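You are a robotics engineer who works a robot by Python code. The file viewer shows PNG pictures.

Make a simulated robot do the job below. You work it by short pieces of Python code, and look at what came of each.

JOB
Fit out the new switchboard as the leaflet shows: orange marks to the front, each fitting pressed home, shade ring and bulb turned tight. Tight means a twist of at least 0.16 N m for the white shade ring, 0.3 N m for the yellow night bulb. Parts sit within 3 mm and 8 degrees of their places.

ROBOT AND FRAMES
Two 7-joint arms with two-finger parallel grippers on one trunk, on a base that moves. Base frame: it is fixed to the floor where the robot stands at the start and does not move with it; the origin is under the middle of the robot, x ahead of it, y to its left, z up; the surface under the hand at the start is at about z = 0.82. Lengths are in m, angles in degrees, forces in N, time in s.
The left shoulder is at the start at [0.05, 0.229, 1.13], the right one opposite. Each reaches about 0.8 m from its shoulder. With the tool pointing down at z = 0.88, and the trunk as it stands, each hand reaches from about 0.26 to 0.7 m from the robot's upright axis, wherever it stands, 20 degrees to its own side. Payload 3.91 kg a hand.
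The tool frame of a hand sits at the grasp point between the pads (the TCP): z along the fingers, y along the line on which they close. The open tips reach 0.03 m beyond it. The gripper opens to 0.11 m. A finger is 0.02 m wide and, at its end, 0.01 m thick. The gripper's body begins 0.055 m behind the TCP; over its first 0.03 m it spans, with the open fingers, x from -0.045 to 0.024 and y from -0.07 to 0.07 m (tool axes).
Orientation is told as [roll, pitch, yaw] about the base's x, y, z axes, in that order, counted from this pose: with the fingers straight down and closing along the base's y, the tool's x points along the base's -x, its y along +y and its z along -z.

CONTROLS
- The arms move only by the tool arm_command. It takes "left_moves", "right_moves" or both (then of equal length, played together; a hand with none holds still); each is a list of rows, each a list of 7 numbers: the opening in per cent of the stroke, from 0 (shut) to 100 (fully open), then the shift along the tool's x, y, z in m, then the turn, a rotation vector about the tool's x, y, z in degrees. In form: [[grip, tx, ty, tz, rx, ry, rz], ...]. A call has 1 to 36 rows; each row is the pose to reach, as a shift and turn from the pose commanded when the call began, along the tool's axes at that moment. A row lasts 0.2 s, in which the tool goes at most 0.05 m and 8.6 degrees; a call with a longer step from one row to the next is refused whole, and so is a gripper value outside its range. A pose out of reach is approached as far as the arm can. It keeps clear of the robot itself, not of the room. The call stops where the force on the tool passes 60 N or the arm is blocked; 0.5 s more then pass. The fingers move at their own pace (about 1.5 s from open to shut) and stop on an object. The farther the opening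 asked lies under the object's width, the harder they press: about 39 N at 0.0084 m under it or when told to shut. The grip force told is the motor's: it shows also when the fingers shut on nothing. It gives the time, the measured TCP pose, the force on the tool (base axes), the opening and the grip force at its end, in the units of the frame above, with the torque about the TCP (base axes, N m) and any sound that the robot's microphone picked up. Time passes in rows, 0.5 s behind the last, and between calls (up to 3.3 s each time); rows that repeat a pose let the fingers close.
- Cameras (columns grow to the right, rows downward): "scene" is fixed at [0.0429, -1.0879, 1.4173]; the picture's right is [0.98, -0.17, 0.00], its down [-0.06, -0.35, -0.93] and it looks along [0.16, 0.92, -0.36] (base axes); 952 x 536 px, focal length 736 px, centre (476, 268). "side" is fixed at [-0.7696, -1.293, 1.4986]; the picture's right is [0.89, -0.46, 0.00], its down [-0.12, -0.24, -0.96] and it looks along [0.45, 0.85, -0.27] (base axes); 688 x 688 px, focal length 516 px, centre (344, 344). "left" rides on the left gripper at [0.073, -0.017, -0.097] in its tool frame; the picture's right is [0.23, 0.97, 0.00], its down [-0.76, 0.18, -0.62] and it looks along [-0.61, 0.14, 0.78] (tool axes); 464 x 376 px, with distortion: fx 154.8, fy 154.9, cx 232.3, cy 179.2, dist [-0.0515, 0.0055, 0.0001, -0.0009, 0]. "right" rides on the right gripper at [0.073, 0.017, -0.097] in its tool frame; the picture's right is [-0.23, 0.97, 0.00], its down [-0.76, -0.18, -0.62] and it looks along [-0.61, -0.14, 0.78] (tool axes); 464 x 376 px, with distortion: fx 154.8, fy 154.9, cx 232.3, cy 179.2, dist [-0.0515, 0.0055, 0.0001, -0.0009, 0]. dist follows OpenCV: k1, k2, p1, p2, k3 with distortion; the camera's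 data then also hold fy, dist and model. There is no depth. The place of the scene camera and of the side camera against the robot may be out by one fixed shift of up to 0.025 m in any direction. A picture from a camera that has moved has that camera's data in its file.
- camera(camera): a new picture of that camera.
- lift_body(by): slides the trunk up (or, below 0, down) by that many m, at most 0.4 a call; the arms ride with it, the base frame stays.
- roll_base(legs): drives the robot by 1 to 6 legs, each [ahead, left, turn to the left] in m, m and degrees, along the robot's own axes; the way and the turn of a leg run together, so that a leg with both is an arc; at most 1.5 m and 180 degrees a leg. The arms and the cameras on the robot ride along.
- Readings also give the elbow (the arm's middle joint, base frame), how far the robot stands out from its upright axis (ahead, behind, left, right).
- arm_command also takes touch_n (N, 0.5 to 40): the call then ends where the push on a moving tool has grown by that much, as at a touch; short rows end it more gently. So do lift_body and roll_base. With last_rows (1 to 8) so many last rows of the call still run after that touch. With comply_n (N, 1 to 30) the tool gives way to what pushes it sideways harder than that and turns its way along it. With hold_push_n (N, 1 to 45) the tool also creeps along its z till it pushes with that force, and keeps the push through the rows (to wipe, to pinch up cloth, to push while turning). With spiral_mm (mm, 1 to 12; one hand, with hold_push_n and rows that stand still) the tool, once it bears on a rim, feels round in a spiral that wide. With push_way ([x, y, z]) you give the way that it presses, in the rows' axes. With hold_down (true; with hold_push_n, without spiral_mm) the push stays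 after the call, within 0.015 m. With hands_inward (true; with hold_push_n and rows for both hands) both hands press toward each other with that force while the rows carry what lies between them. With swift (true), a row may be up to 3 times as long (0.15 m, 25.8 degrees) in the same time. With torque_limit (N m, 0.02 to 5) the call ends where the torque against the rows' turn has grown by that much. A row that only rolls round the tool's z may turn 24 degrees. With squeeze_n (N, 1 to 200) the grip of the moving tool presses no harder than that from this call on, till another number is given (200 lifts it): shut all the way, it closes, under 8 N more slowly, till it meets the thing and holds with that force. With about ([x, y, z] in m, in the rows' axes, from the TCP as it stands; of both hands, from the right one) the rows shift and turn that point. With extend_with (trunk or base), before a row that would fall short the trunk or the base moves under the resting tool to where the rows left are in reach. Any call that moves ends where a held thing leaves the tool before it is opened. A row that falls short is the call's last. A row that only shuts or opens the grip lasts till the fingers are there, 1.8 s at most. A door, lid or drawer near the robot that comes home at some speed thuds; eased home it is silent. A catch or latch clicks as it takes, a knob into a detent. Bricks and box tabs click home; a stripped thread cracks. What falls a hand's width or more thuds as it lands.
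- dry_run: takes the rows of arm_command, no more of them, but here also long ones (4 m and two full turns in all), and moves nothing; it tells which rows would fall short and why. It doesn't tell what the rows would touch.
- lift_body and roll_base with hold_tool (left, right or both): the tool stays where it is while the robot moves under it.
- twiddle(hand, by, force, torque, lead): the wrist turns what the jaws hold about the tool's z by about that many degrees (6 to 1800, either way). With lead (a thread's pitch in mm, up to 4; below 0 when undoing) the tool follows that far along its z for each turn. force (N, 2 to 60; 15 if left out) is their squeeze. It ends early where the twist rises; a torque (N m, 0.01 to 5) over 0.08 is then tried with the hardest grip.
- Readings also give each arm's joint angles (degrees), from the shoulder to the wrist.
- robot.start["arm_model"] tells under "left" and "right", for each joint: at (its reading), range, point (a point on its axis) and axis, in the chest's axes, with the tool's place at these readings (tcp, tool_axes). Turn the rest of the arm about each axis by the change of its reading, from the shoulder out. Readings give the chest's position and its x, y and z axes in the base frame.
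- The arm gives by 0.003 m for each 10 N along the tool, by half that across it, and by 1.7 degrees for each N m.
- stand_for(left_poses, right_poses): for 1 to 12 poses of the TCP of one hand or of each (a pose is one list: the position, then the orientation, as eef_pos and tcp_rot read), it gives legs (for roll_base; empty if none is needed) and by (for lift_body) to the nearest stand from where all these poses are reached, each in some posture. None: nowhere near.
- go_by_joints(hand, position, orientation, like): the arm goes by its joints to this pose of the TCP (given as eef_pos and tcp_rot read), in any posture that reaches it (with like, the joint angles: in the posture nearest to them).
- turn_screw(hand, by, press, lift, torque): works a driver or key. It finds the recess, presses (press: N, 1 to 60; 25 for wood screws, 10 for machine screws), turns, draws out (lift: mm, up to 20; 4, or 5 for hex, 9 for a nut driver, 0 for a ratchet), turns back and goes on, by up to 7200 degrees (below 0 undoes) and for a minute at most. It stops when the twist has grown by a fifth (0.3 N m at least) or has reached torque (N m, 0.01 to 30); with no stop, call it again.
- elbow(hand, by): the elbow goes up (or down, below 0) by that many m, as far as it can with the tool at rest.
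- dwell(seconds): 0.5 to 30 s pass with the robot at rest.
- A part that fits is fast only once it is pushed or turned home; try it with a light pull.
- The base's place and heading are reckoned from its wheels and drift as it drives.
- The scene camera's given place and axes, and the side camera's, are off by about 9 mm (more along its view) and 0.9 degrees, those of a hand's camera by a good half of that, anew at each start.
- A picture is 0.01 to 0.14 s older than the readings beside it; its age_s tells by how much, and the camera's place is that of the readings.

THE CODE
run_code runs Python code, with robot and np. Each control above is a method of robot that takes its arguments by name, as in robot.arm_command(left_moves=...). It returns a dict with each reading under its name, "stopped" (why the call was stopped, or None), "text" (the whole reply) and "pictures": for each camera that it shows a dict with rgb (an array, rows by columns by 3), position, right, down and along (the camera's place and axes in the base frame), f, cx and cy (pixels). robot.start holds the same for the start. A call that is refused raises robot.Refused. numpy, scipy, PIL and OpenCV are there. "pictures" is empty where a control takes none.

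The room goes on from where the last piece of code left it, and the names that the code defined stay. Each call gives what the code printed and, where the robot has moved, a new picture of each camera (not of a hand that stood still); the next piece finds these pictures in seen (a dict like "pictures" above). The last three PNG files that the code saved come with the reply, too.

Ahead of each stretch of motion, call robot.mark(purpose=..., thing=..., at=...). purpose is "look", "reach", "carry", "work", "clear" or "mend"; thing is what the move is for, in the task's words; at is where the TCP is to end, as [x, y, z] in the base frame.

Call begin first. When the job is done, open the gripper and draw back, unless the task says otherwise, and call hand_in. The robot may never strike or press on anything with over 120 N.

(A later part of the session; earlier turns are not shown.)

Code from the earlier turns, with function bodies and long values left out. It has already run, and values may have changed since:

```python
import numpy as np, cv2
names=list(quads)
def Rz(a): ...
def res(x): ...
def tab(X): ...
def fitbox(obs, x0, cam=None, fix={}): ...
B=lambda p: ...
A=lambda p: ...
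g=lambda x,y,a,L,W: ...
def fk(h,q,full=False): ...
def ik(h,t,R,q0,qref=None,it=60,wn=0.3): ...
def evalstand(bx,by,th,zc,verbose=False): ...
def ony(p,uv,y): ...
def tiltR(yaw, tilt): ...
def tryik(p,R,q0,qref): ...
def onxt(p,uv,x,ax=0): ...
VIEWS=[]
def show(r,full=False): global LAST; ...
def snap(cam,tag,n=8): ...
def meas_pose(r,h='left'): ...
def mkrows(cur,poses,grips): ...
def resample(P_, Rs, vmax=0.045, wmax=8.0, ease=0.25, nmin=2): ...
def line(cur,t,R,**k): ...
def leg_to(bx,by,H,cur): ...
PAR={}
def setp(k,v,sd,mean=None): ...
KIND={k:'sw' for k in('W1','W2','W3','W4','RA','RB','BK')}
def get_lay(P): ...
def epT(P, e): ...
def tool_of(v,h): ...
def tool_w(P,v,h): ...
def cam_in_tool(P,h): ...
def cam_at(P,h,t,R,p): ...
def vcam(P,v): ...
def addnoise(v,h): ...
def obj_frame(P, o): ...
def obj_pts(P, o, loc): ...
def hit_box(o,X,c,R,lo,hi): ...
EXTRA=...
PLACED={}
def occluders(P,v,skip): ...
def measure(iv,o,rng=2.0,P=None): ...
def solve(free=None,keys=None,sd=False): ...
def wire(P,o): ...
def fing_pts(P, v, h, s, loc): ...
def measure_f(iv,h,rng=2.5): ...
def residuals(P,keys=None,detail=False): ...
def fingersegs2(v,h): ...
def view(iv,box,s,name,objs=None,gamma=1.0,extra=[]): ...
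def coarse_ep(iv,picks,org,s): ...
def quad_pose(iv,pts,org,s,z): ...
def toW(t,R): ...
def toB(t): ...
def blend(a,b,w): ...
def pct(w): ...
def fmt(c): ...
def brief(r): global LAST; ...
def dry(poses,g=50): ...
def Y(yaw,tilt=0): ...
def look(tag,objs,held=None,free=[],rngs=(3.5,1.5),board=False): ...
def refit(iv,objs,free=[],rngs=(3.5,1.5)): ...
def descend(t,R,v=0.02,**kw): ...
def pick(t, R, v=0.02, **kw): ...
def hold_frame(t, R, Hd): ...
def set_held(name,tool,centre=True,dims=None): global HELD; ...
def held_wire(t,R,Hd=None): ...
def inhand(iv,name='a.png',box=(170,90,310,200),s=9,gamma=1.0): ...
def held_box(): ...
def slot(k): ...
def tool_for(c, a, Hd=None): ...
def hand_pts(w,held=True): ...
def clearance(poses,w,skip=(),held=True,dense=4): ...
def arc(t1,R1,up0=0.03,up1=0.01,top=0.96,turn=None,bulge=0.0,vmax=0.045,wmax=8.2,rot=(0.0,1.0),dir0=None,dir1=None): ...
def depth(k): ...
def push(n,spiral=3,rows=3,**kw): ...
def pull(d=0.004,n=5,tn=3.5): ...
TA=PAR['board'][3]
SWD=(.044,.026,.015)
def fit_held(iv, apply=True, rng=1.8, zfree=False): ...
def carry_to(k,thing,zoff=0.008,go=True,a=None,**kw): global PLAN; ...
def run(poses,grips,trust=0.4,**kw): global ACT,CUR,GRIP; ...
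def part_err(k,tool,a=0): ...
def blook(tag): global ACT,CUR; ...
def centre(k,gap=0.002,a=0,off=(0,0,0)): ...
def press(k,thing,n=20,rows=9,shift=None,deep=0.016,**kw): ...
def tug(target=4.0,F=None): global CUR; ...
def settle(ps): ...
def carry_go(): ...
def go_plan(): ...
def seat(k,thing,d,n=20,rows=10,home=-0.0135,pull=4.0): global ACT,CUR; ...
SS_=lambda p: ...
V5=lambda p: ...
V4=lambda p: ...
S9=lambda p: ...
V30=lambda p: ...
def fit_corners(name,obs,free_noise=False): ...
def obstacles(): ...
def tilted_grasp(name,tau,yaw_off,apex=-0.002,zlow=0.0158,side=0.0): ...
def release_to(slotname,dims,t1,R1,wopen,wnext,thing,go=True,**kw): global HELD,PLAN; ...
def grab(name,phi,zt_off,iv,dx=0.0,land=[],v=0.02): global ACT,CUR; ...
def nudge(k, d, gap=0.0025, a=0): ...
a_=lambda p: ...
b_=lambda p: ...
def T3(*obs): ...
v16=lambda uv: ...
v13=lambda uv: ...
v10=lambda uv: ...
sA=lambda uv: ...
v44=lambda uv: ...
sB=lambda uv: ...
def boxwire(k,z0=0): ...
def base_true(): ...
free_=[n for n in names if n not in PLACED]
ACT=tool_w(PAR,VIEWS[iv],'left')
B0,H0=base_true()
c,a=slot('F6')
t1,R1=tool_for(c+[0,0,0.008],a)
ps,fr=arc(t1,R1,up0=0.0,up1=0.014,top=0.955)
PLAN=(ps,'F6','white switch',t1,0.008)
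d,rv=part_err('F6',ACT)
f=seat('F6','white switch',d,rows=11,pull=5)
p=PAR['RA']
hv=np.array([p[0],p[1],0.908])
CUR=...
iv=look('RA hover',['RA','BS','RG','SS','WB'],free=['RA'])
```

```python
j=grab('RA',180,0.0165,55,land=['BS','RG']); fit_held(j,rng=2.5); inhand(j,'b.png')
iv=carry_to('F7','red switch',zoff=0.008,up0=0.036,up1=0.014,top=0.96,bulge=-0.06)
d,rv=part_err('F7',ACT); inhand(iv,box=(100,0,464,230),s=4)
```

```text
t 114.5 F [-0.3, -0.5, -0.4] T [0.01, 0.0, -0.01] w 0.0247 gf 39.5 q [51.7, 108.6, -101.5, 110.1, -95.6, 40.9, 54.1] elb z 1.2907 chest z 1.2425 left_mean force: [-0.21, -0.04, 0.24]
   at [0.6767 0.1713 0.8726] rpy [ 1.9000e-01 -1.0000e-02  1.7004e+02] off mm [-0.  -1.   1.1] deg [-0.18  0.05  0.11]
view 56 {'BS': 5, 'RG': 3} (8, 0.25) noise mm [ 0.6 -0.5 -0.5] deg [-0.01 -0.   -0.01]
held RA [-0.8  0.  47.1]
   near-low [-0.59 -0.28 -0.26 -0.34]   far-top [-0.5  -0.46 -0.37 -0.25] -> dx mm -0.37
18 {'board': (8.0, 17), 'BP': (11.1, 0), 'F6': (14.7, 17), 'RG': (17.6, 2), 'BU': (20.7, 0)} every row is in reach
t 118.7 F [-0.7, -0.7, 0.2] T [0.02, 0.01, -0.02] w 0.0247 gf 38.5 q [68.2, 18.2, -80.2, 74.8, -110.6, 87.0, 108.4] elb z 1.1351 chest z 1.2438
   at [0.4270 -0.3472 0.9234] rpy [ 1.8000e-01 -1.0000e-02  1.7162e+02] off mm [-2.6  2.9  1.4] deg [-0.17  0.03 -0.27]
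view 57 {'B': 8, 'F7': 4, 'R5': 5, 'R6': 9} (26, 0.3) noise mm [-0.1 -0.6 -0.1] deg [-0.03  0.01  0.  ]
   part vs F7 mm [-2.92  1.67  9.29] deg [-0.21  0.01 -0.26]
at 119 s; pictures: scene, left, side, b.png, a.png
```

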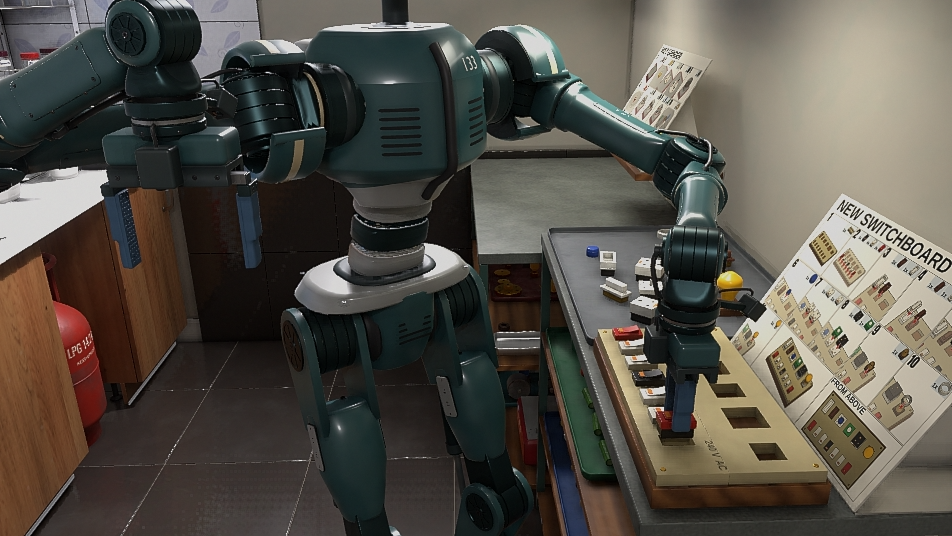

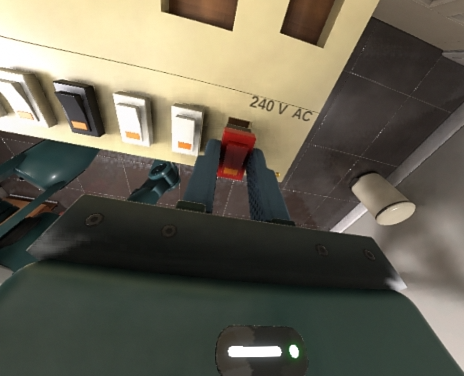

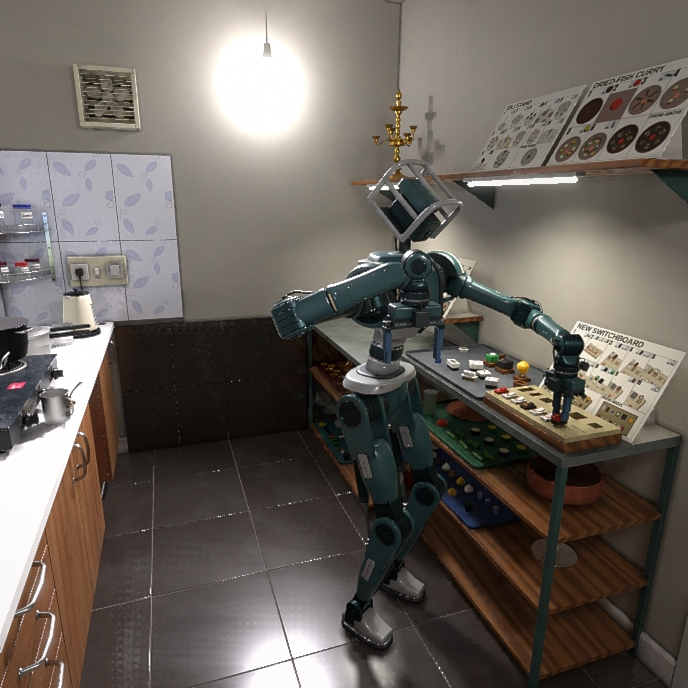

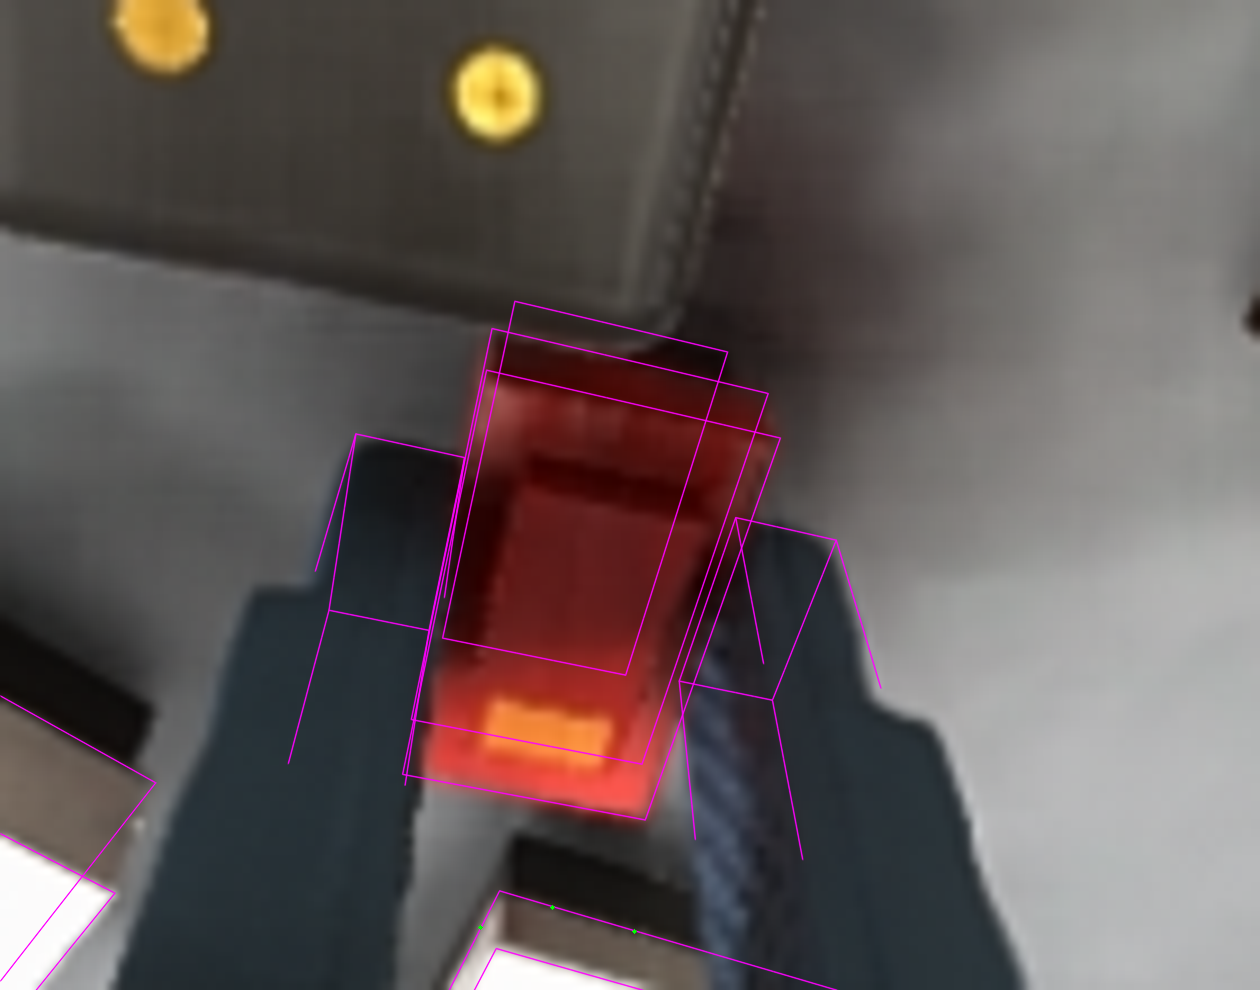

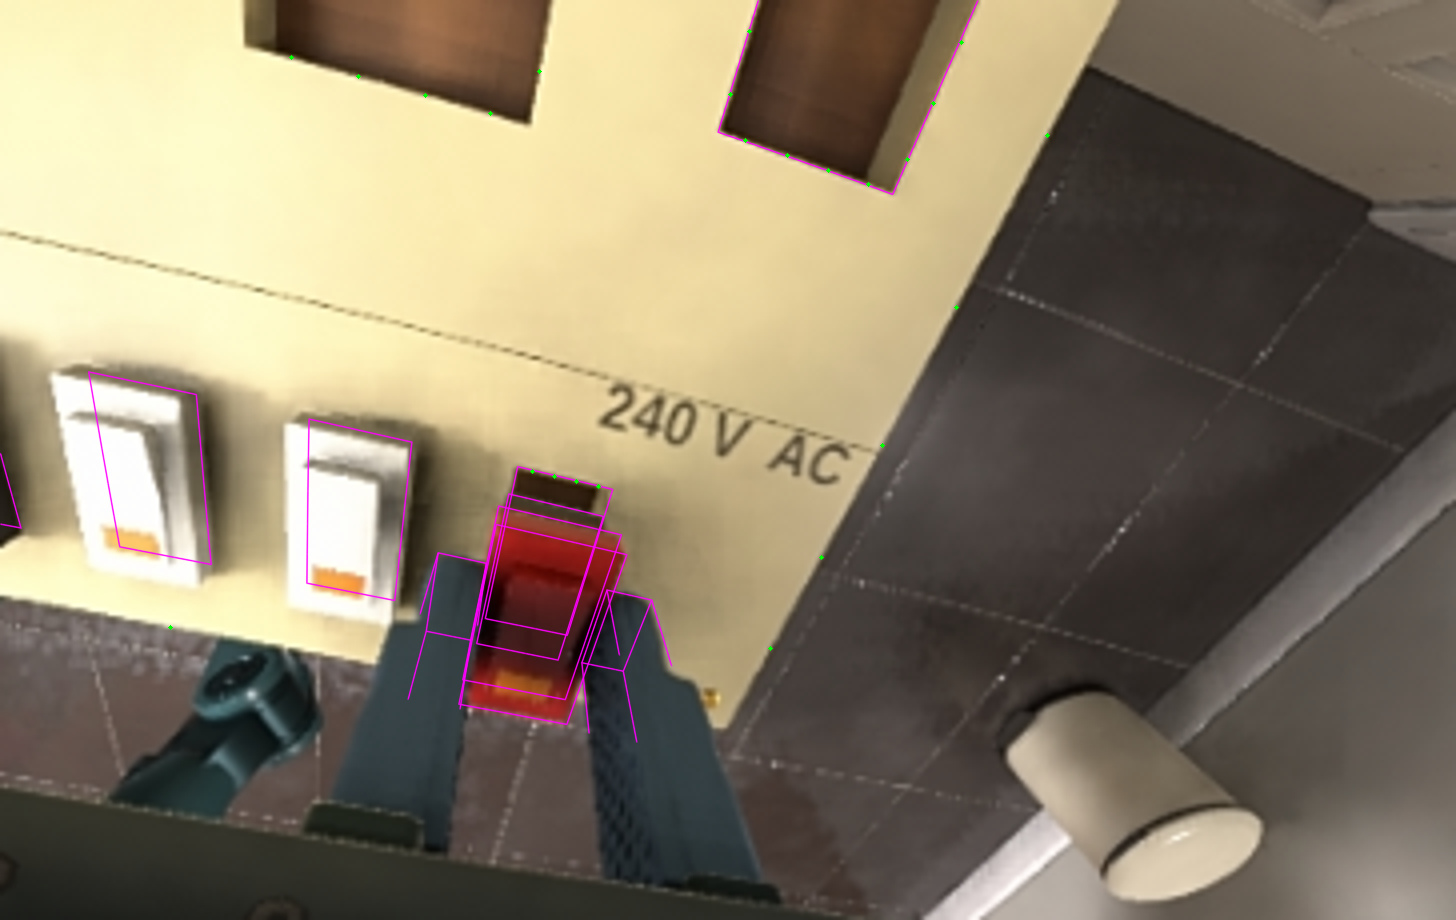

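```python
centre('F7',gap=0.004)
iv=blook('F7 centred'); d,rv=part_err('F7',ACT); inhand(iv)
```

```text
t 119.5 F [0.4, 1.2, 0.3] T [0.03, 0.01, 0.0] w 0.0247 gf 39.1 q [67.9, 17.7, -80.4, 73.0, -110.9, 86.1, 107.3] elb z 1.1338 chest z 1.2438
   at [0.4304 -0.3511 0.9167] rpy [ 1.7000e-01 -5.0000e-02  1.7167e+02] off mm [ 0.9 -1.2 -1.3] deg [-0.13  0.06 -0.18]
view 58 {'B': 8, 'R5': 5, 'R6': 9} (22, 0.46) noise mm [-0.6  0.  -0.3] deg [-0.02  0.02  0.  ]
   part vs F7 mm [ 0.44 -1.12  2.37] deg [-0.19  0.06 -0.21]
at 120 s; pictures: scene, left, side, a.png
```

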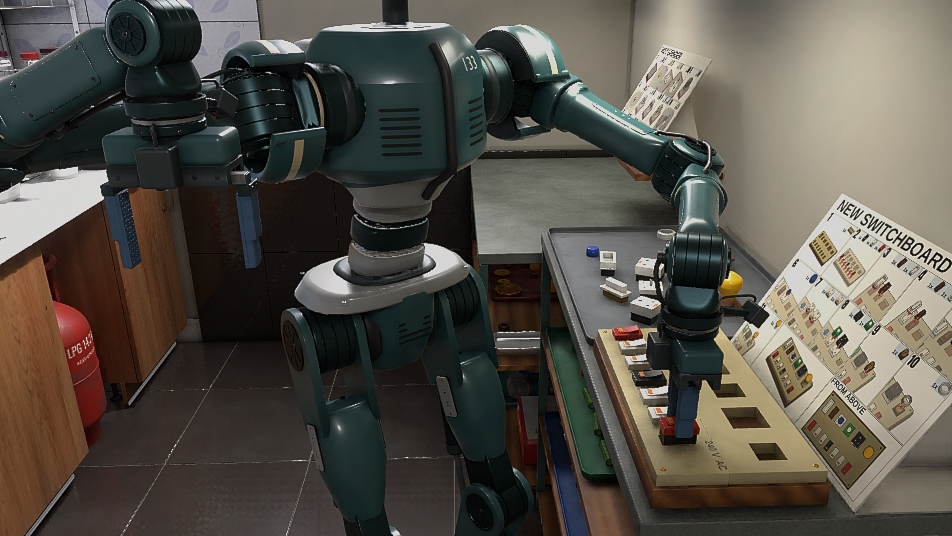

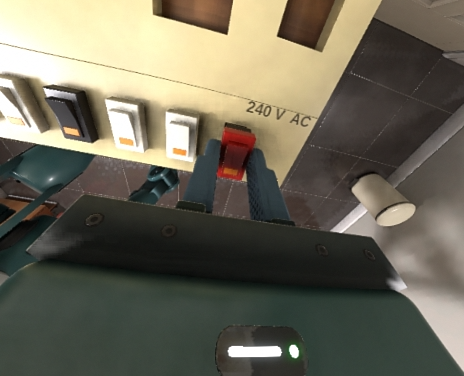

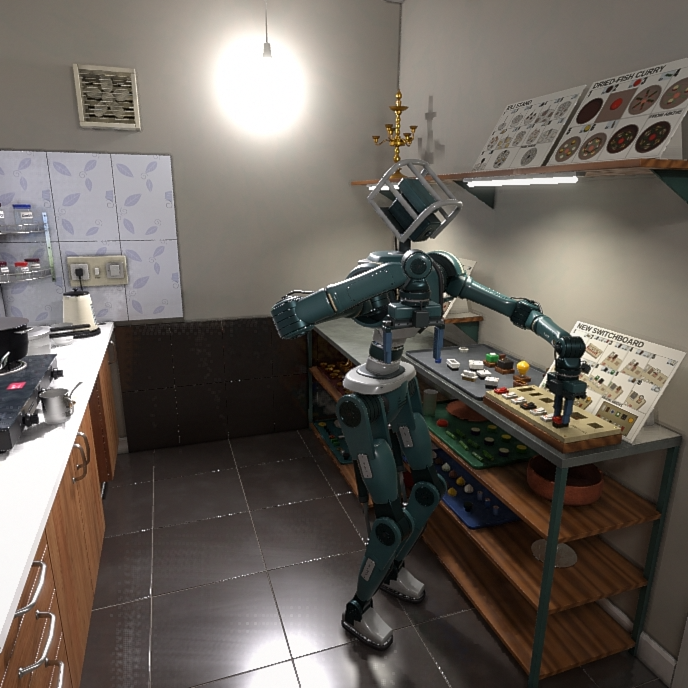

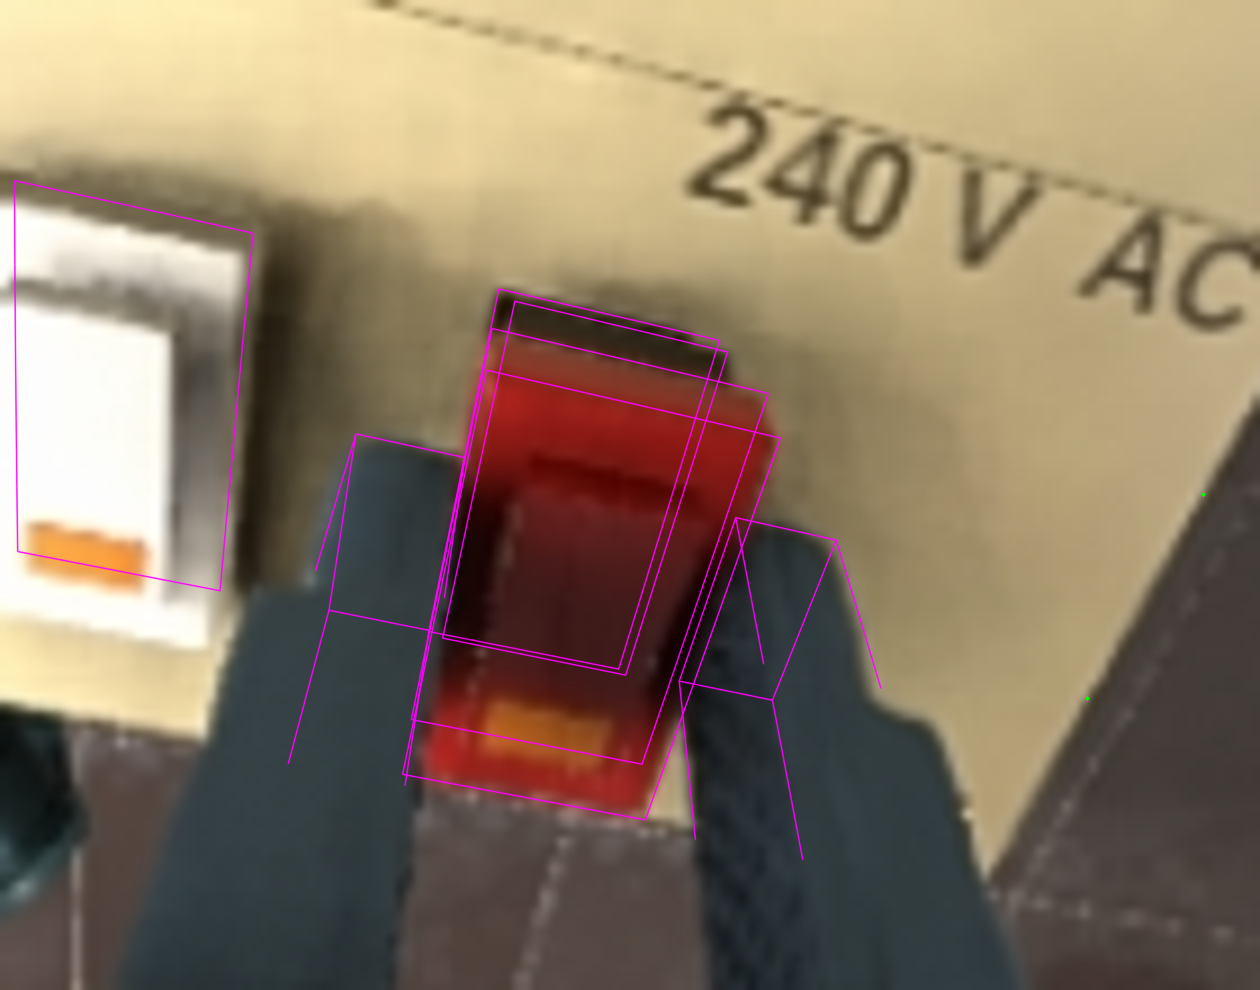

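```python
f=seat('F7','red switch',d,rows=10,pull=5)
```

```text
t 121.7 F [-0.8, 3.6, 18.1] T [0.25, 0.0, 0.04] w 0.025 gf 38.6 q [66.5, 17.1, -81.0, 71.2, -111.8, 84.3, 106.5] elb z 1.1236 chest z 1.2445 left_mean force: [0.04, 2.39, 13.53] heard: snap
   at [0.4293 -0.3492 0.8995] rpy [ 2.0000e-01 -2.0000e-02  1.7159e+02] off mm [ -0.3   0.7 -16.8] deg [-0.15  0.02 -0.23]
view 59 {'B': 9, 'R5': 5, 'R6': 8} (22, 0.48) noise mm [ 0.1 -0.7  0.6] deg [-0.02  0.01  0.03]
   part vs F7 mm [ -0.14  -0.09 -13.89] deg [-0.22  0.01 -0.27]
t 122.4 F [0.6, 0.3, 4.4] T [0.09, 0.0, 0.04] w 0.0246 gf 38.9 q [66.5, 17.2, -81.0, 71.6, -111.8, 84.5, 106.8] elb z 1.1246 chest z 1.2435
   at [0.4292 -0.3493 0.8995] rpy [  0.18   0.   171.59] off mm [-0.2  0.7 -2.7] deg [-0.11 -0.   -0.2 ]
   pull 4.4 N (mean None), rose 0.0 mm
at 122 s; pictures: scene, left, side, a.png
```

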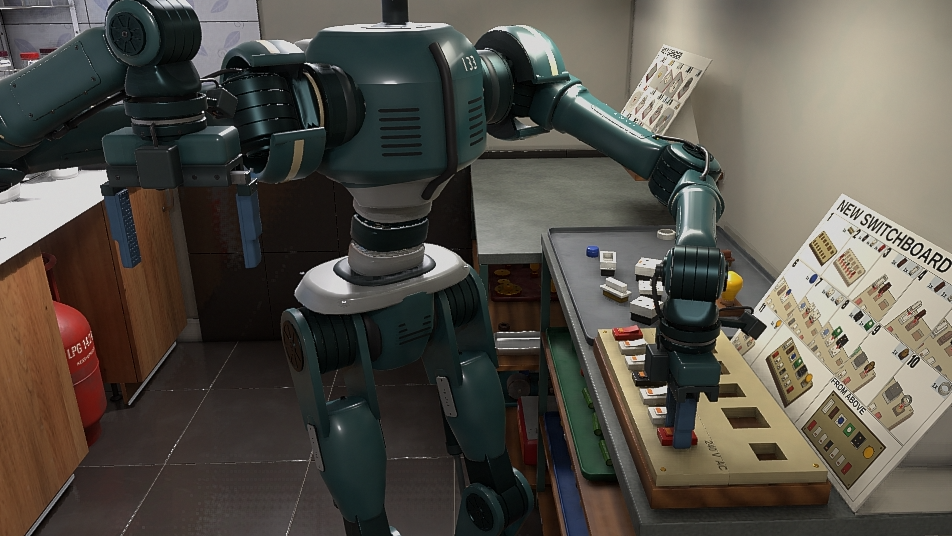

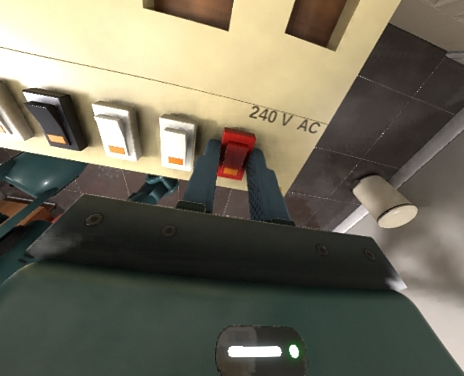

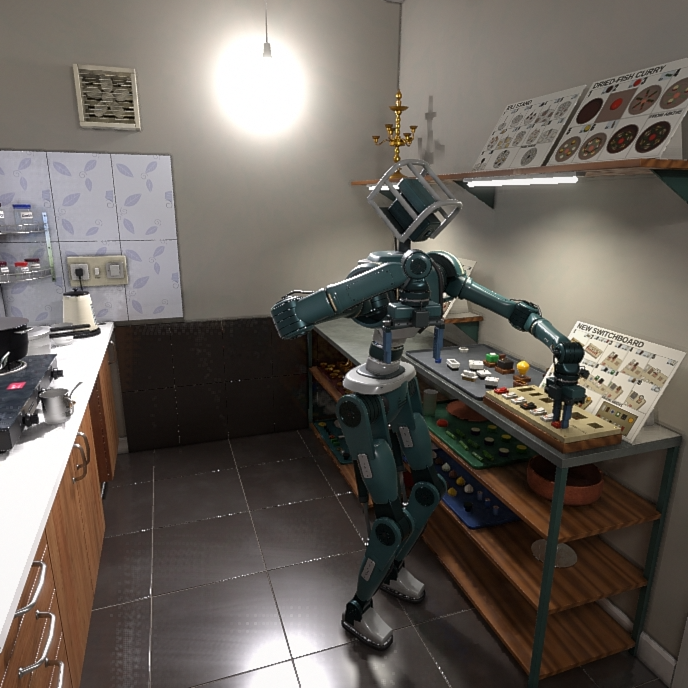

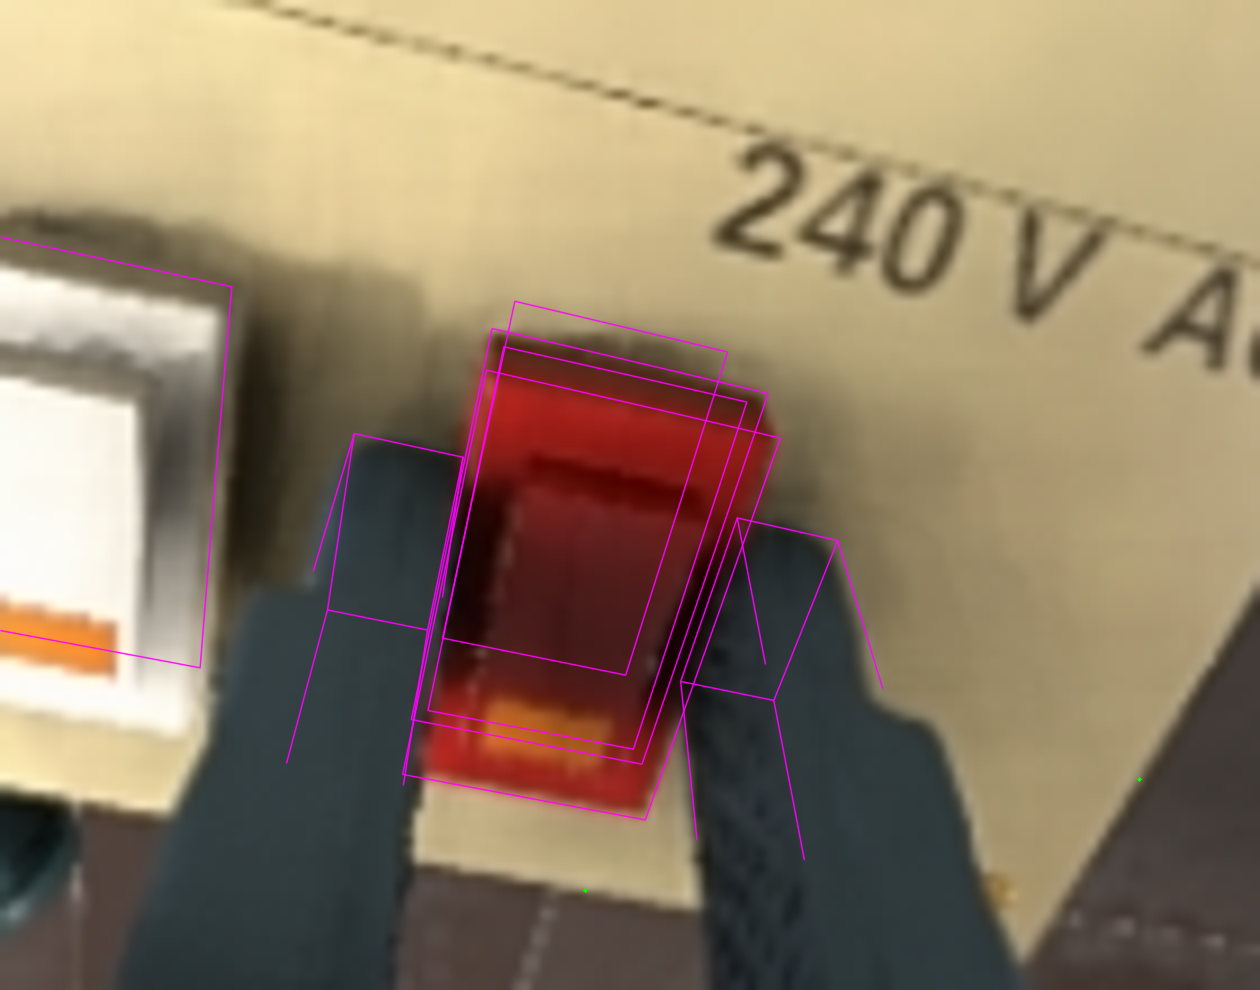

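```python
p=(CUR[0]+[0,0,0.0035],CUR[1]); z0=ACT[0][2]
r=run([blend(CUR,p,0.75),p,p],0,trust=0.0); print(r['left_force'], ACT[0][2]-z0)
```

```text
t 123.1 F [0.0, -0.8, -3.7] T [-0.01, -0.03, 0.01] w 0.0246 gf 38.7 q [66.6, 17.3, -81.0, 71.9, -111.8, 84.5, 106.9] elb z 1.1246 chest z 1.2446
   at [0.4293 -0.3492 0.8995] rpy [ 1.2000e-01 -2.0000e-02  1.7159e+02] off mm [-0.1  0.7 -6.1] deg [-0.03  0.01 -0.17]
[0.0, -0.8, -3.7] 6.099175967388959e-06
at 123 s; pictures: scene, side
```

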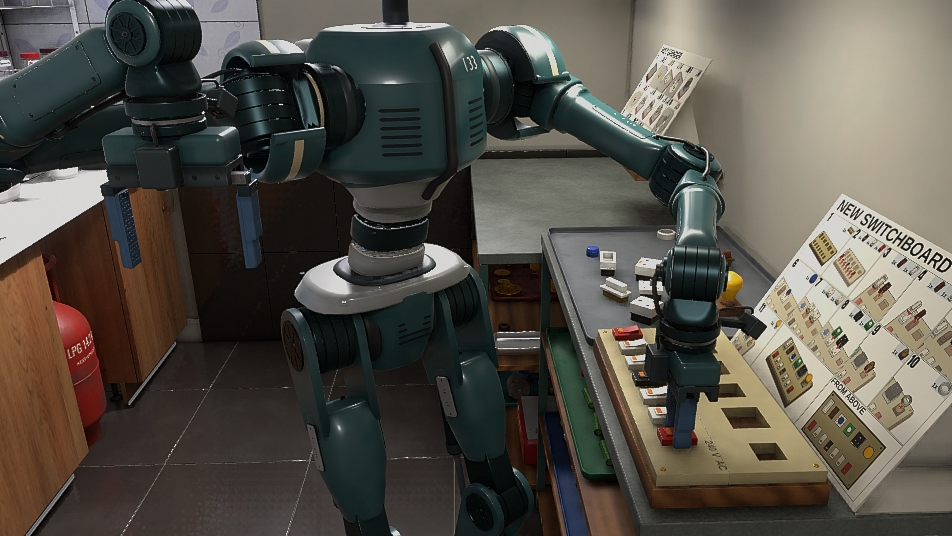

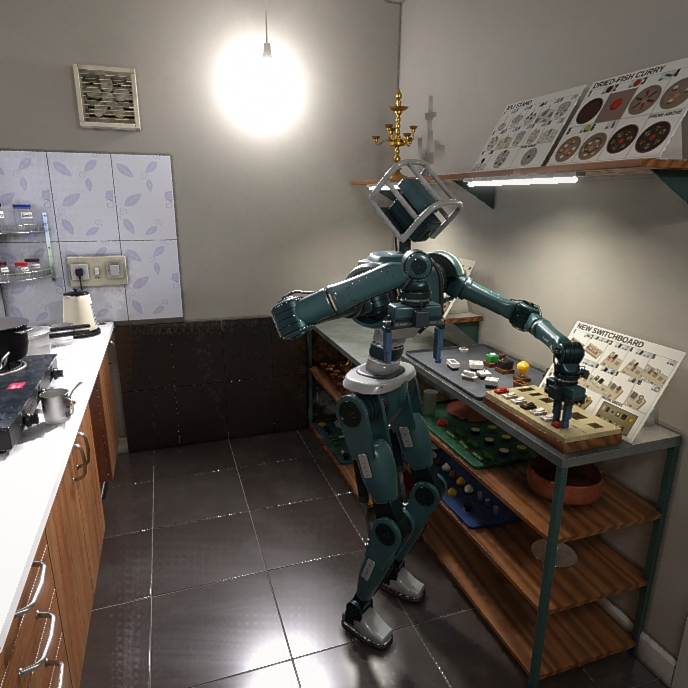

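```python
CUR=(np.array([CUR[0][0],CUR[0][1],ACT[0][2]+0.0015]),CUR[1])
for k in ['WB','BB','WC','BC','RG','SS','BS']:
    print(k,np.round(PAR[k],4),np.round(tab(np.r_[PAR[k][:2],0]),3),KIND[k],np.round(PAR['d'+KIND[k]],4))
print(EXTRA); print(PLACED)
p=PAR['WB']; t1=np.array([p[0],p[1],PAR['zt'][0]+0.017+0.03+0.032]); 
release_to('F7',SWD,t1,Y(p[2]),0.036,0.052,'white fuse base',go=False,top=0.98,bulge=0.04,turn=-100)
```

```text
WB [ 0.5702  0.3119 71.57  ] [0.52  0.389 0.   ] WB [0.0647 0.0328 0.0148 0.0309]
BB [ 0.627  0.    90.   ] [0.621 0.088 0.   ] BB [0.051 0.028 0.015 0.031]
WC [  0.5386   0.1742 -65.8785] [0.509 0.249 0.   ] WC [0.0592 0.0287 0.0143 0.016 ]
BC [0.819  0.2915 3.    ] [0.77  0.404 0.   ] BC [0.044 0.022 0.012 0.016]
RG [  0.605    0.1626 -18.5991] [0.576 0.246 0.   ] RG [0.044  0.0454 0.0148 0.0244]
SS [5.580000e-01 7.110000e-02 1.289403e+02] [0.542 0.149 0.   ] SS [0.044  0.0405 0.0148 0.0328]
BS [  0.6411   0.2525 -35.6277] [0.599 0.34  0.   ] BS [0.0526 0.0526 0.0148 0.0329]
{'GP': (0.044, 0.042, 0.05), 'BP': (0.048, 0.048, 0.049), 'BU': (0.047, 0.047, 0.085), 'LH': (0.04, 0.04, 0.062), 'KN': (0.022, 0.022, 0.015), 'RI': (0.036, 0.036, 0.013)}
{'F1': (26.5, 0.044, 0.026, 0.015), 'F2': (42.0, 0.044, 0.026, 0.015), 'F3': (58.5, 0.044, 0.026, 0.015), 'F4': (76.8, 0.044, 0.026, 0.015), 'F5': (91.2, 0.044, 0.026, 0.015), 'F6': (108.0, 0.044, 0.026, 0.015)}
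20 {'F6': (4.2, 0), 'F7': (4.2, 0), 'board': (7.1, 0), 'WB': (20.5, 19), 'BS': (32.0, 19)} every row is in reach
at 123 s; pictures: scene, side
```

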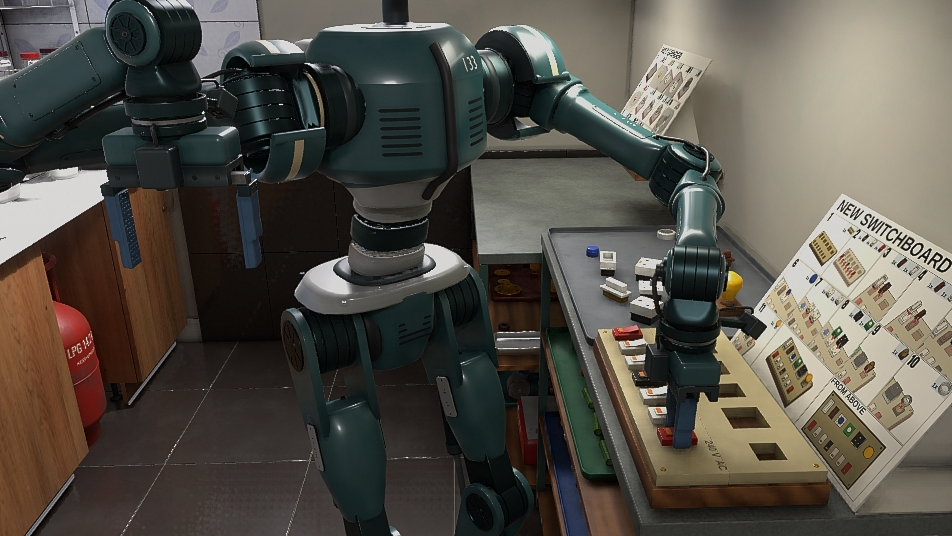

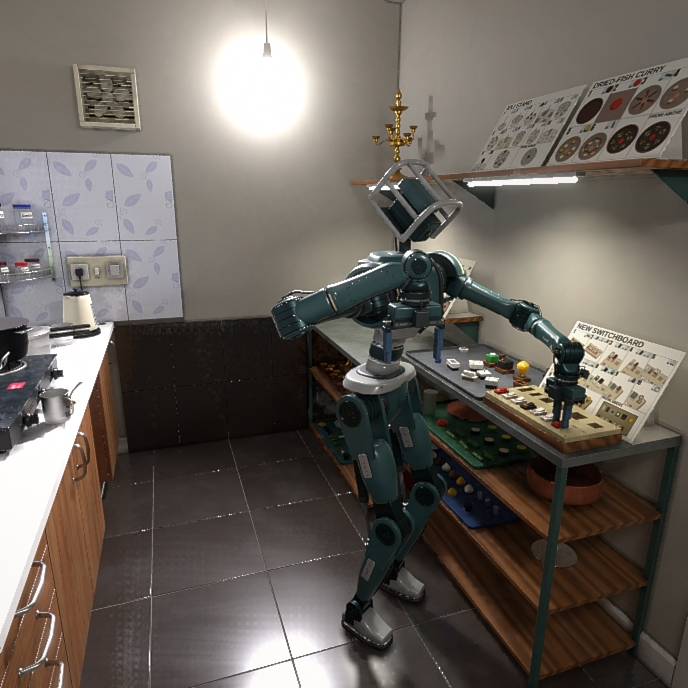

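```python
go_plan()
iv=look('WB hover',['WB','BS','RG','WC','SS'],free=['WB'])
view(iv,(120,20,350,210),5,'a.png')
```

```text
t 128.5 F [-0.7, 0.3, -0.4] T [0.0, 0.02, 0.01] w 0.0518 gf 0.1 q [44.0, 132.6, -118.8, 124.1, -97.6, 20.8, -58.8] elb z 1.3753 chest z 1.2451
   at [0.5690 0.3127 0.9073] rpy [-1.900e-01  2.000e-02  7.199e+01] off mm [-1.2  0.8  3.2] deg [-0.08 -0.18  0.42]
view 60 {'WB': 16, 'BS': 16} (138, 0.41) noise mm [-0.5 -0.2 -0. ] deg [ 0.01  0.02 -0.03] ('WB', [0.57, 0.312, 71.6784])
at 129 s; pictures: scene, left, side, a.png
```

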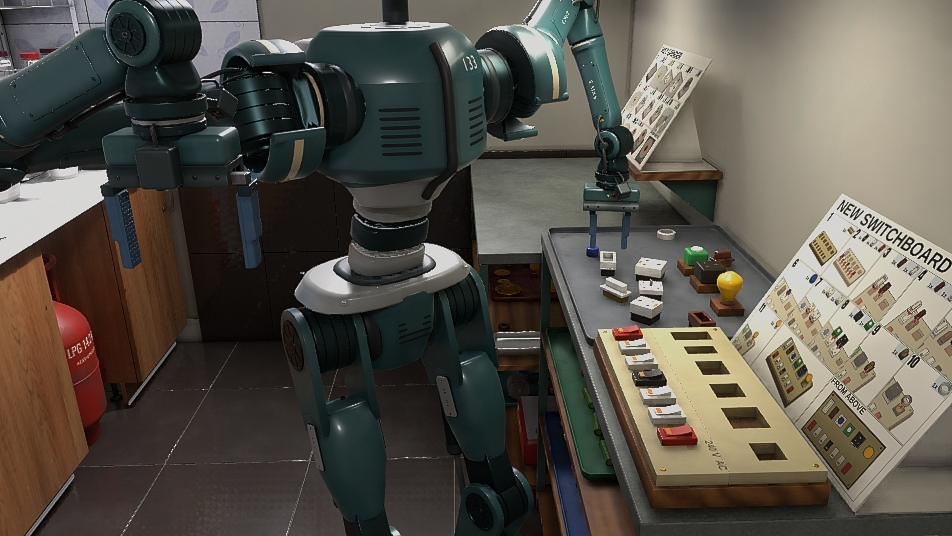

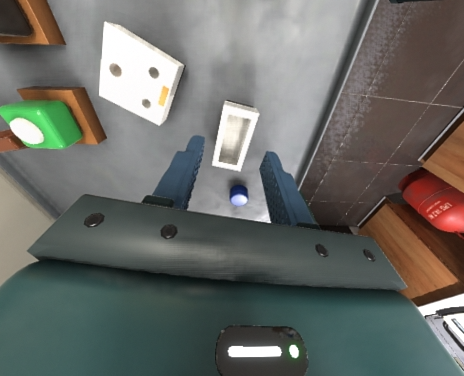

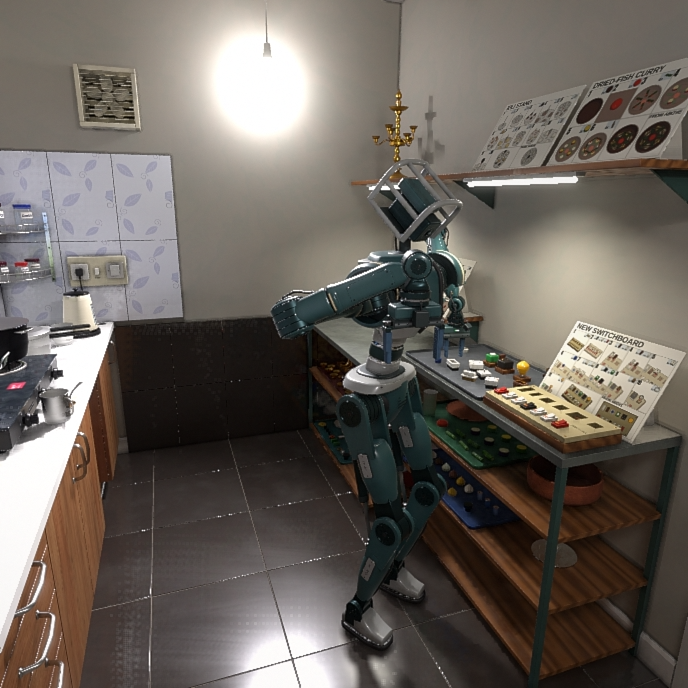

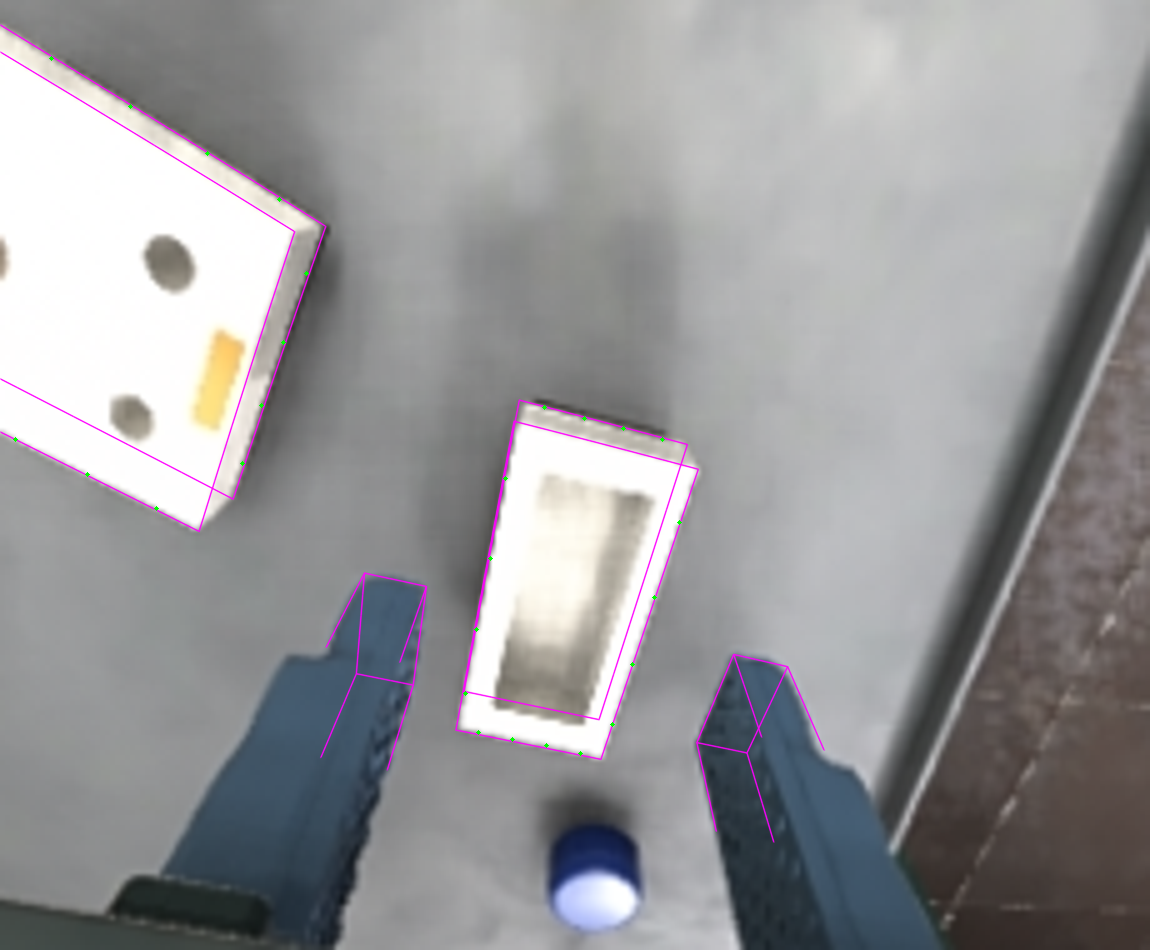

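```python
snap('scene','row done'); iscene=len(VIEWS)-1
j=grab('WB',0,0.0175,iv,land=['BS'])
fit_held(j); inhand(j,box=(150,70,330,210),s=7)
carry_to('R1','white fuse base',go=False,top=0.965,bulge=0.03,turn=-80); print(PLAN[3])
```

```text
t 130.6 F [-0.4, 0.2, -0.5] T [0.04, 0.0, 0.06] w 0.0314 gf 38.9 q [49.3, 126.7, -125.1, 120.3, -107.8, 19.5, -49.1] elb z 1.3503 chest z 1.2451 left_mean force: [-0.29, -0.14, 0.16]
   at [0.5696 0.3119 0.8727] rpy [-1.500e-01 -3.000e-02  7.196e+01] off mm [-0.4 -0.1  0.1] deg [-0.02 -0.15  0.29]
view 62 {'BS': 16} (16, 0.19) noise mm [-0.7 -0.7  0.1] deg [-0.01  0.   -0.02]
held WB [-1.1  0.  47.7]
   near-low [ 0.02 -0.08  0.01  0.01]   far-top [0.12 0.09 0.11 0.09] -> dx mm 0.05
15 {'board': (8.0, 14), 'BS': (37.3, 0), 'RG': (44.4, 4), 'F1': (48.8, 14), 'KN': (51.4, 0)} every row is in reach
[ 0.56922577 -0.08513643  0.92258014]
at 131 s; pictures: scene, left, side, a.png
```

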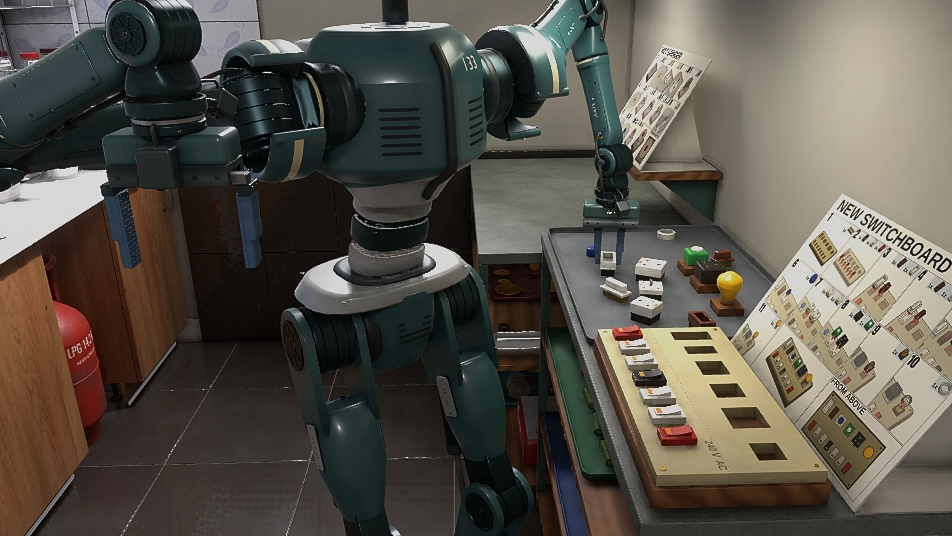

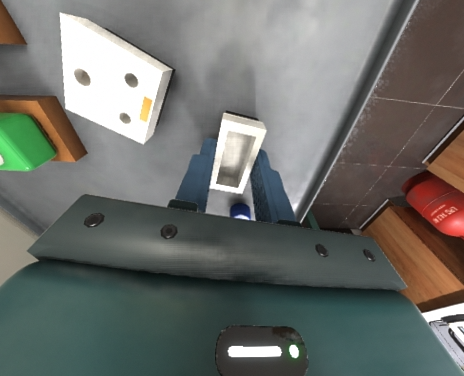

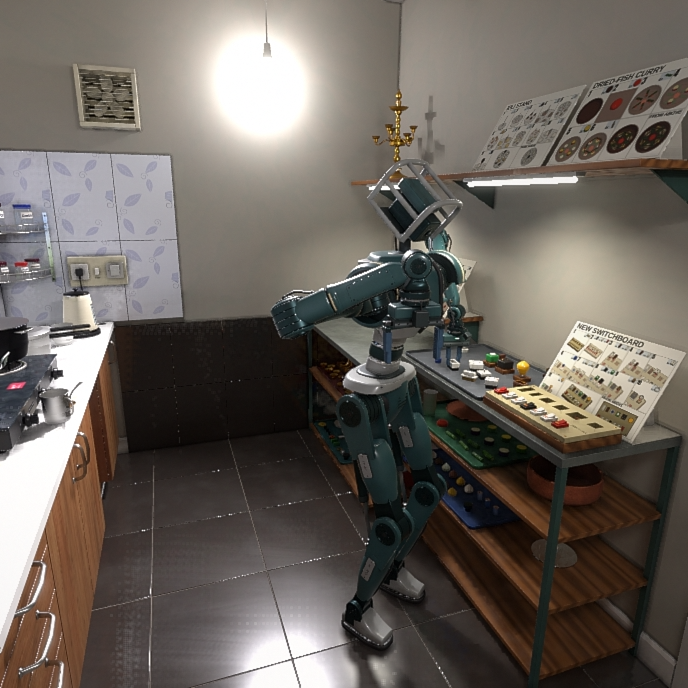

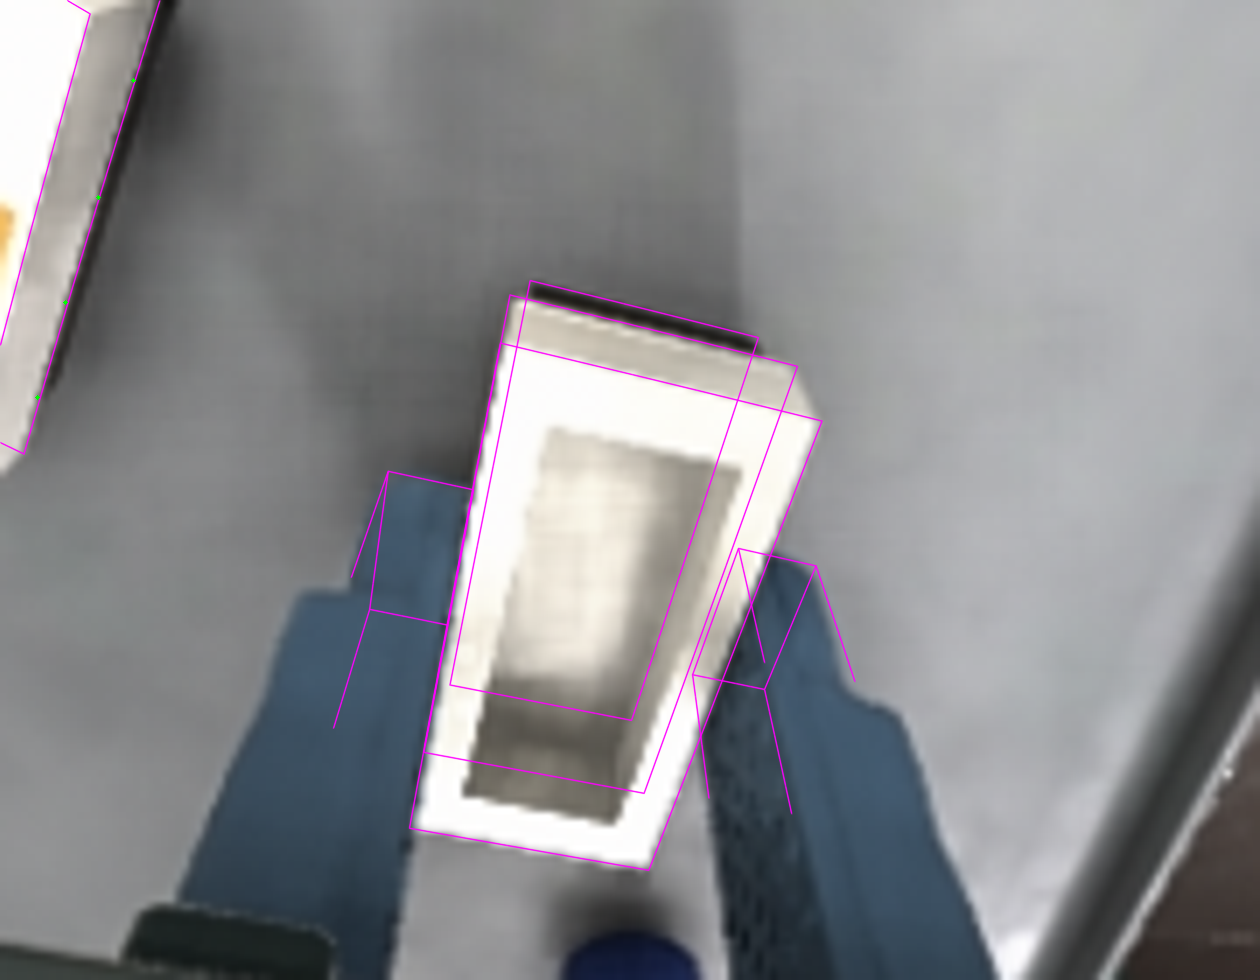

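```python
iv=carry_go(); d,rv=part_err('R1',ACT); fit_held(iv,apply=False); view(iv,(60,0,400,210),3.5,'a.png',extra=held_wire(*ACT))
```

```text
t 134.1 F [-0.7, -0.4, -1.0] T [0.01, -0.01, 0.02] w 0.0312 gf 39.2 q [38.6, 71.9, -57.8, 119.1, -111.2, 81.9, -82.4] elb z 1.1623 chest z 1.245
   at [0.5723 -0.0832 0.9230] rpy [-0.11 -0.02 -8.15] off mm [3.1 1.9 0.4] deg [-0.11  0.02 -0.03]
view 63 {'B': 3, 'R2': 13, 'R3': 16, 'R4': 16, 'R5': 3} (51, 0.2) noise mm [-1.3  0.  -0.1] deg [ 0.    0.01 -0.02]
   part vs R1 mm [1.46 2.08 8.3 ] deg [-0.11  0.02 -0.05]
   near-low [-0.04 -0.06 -0.09 -0.06]   far-top [-0.55  0.2   0.36  0.28] -> dx mm 0.09
at 134 s; pictures: scene, left, side, a.png
```

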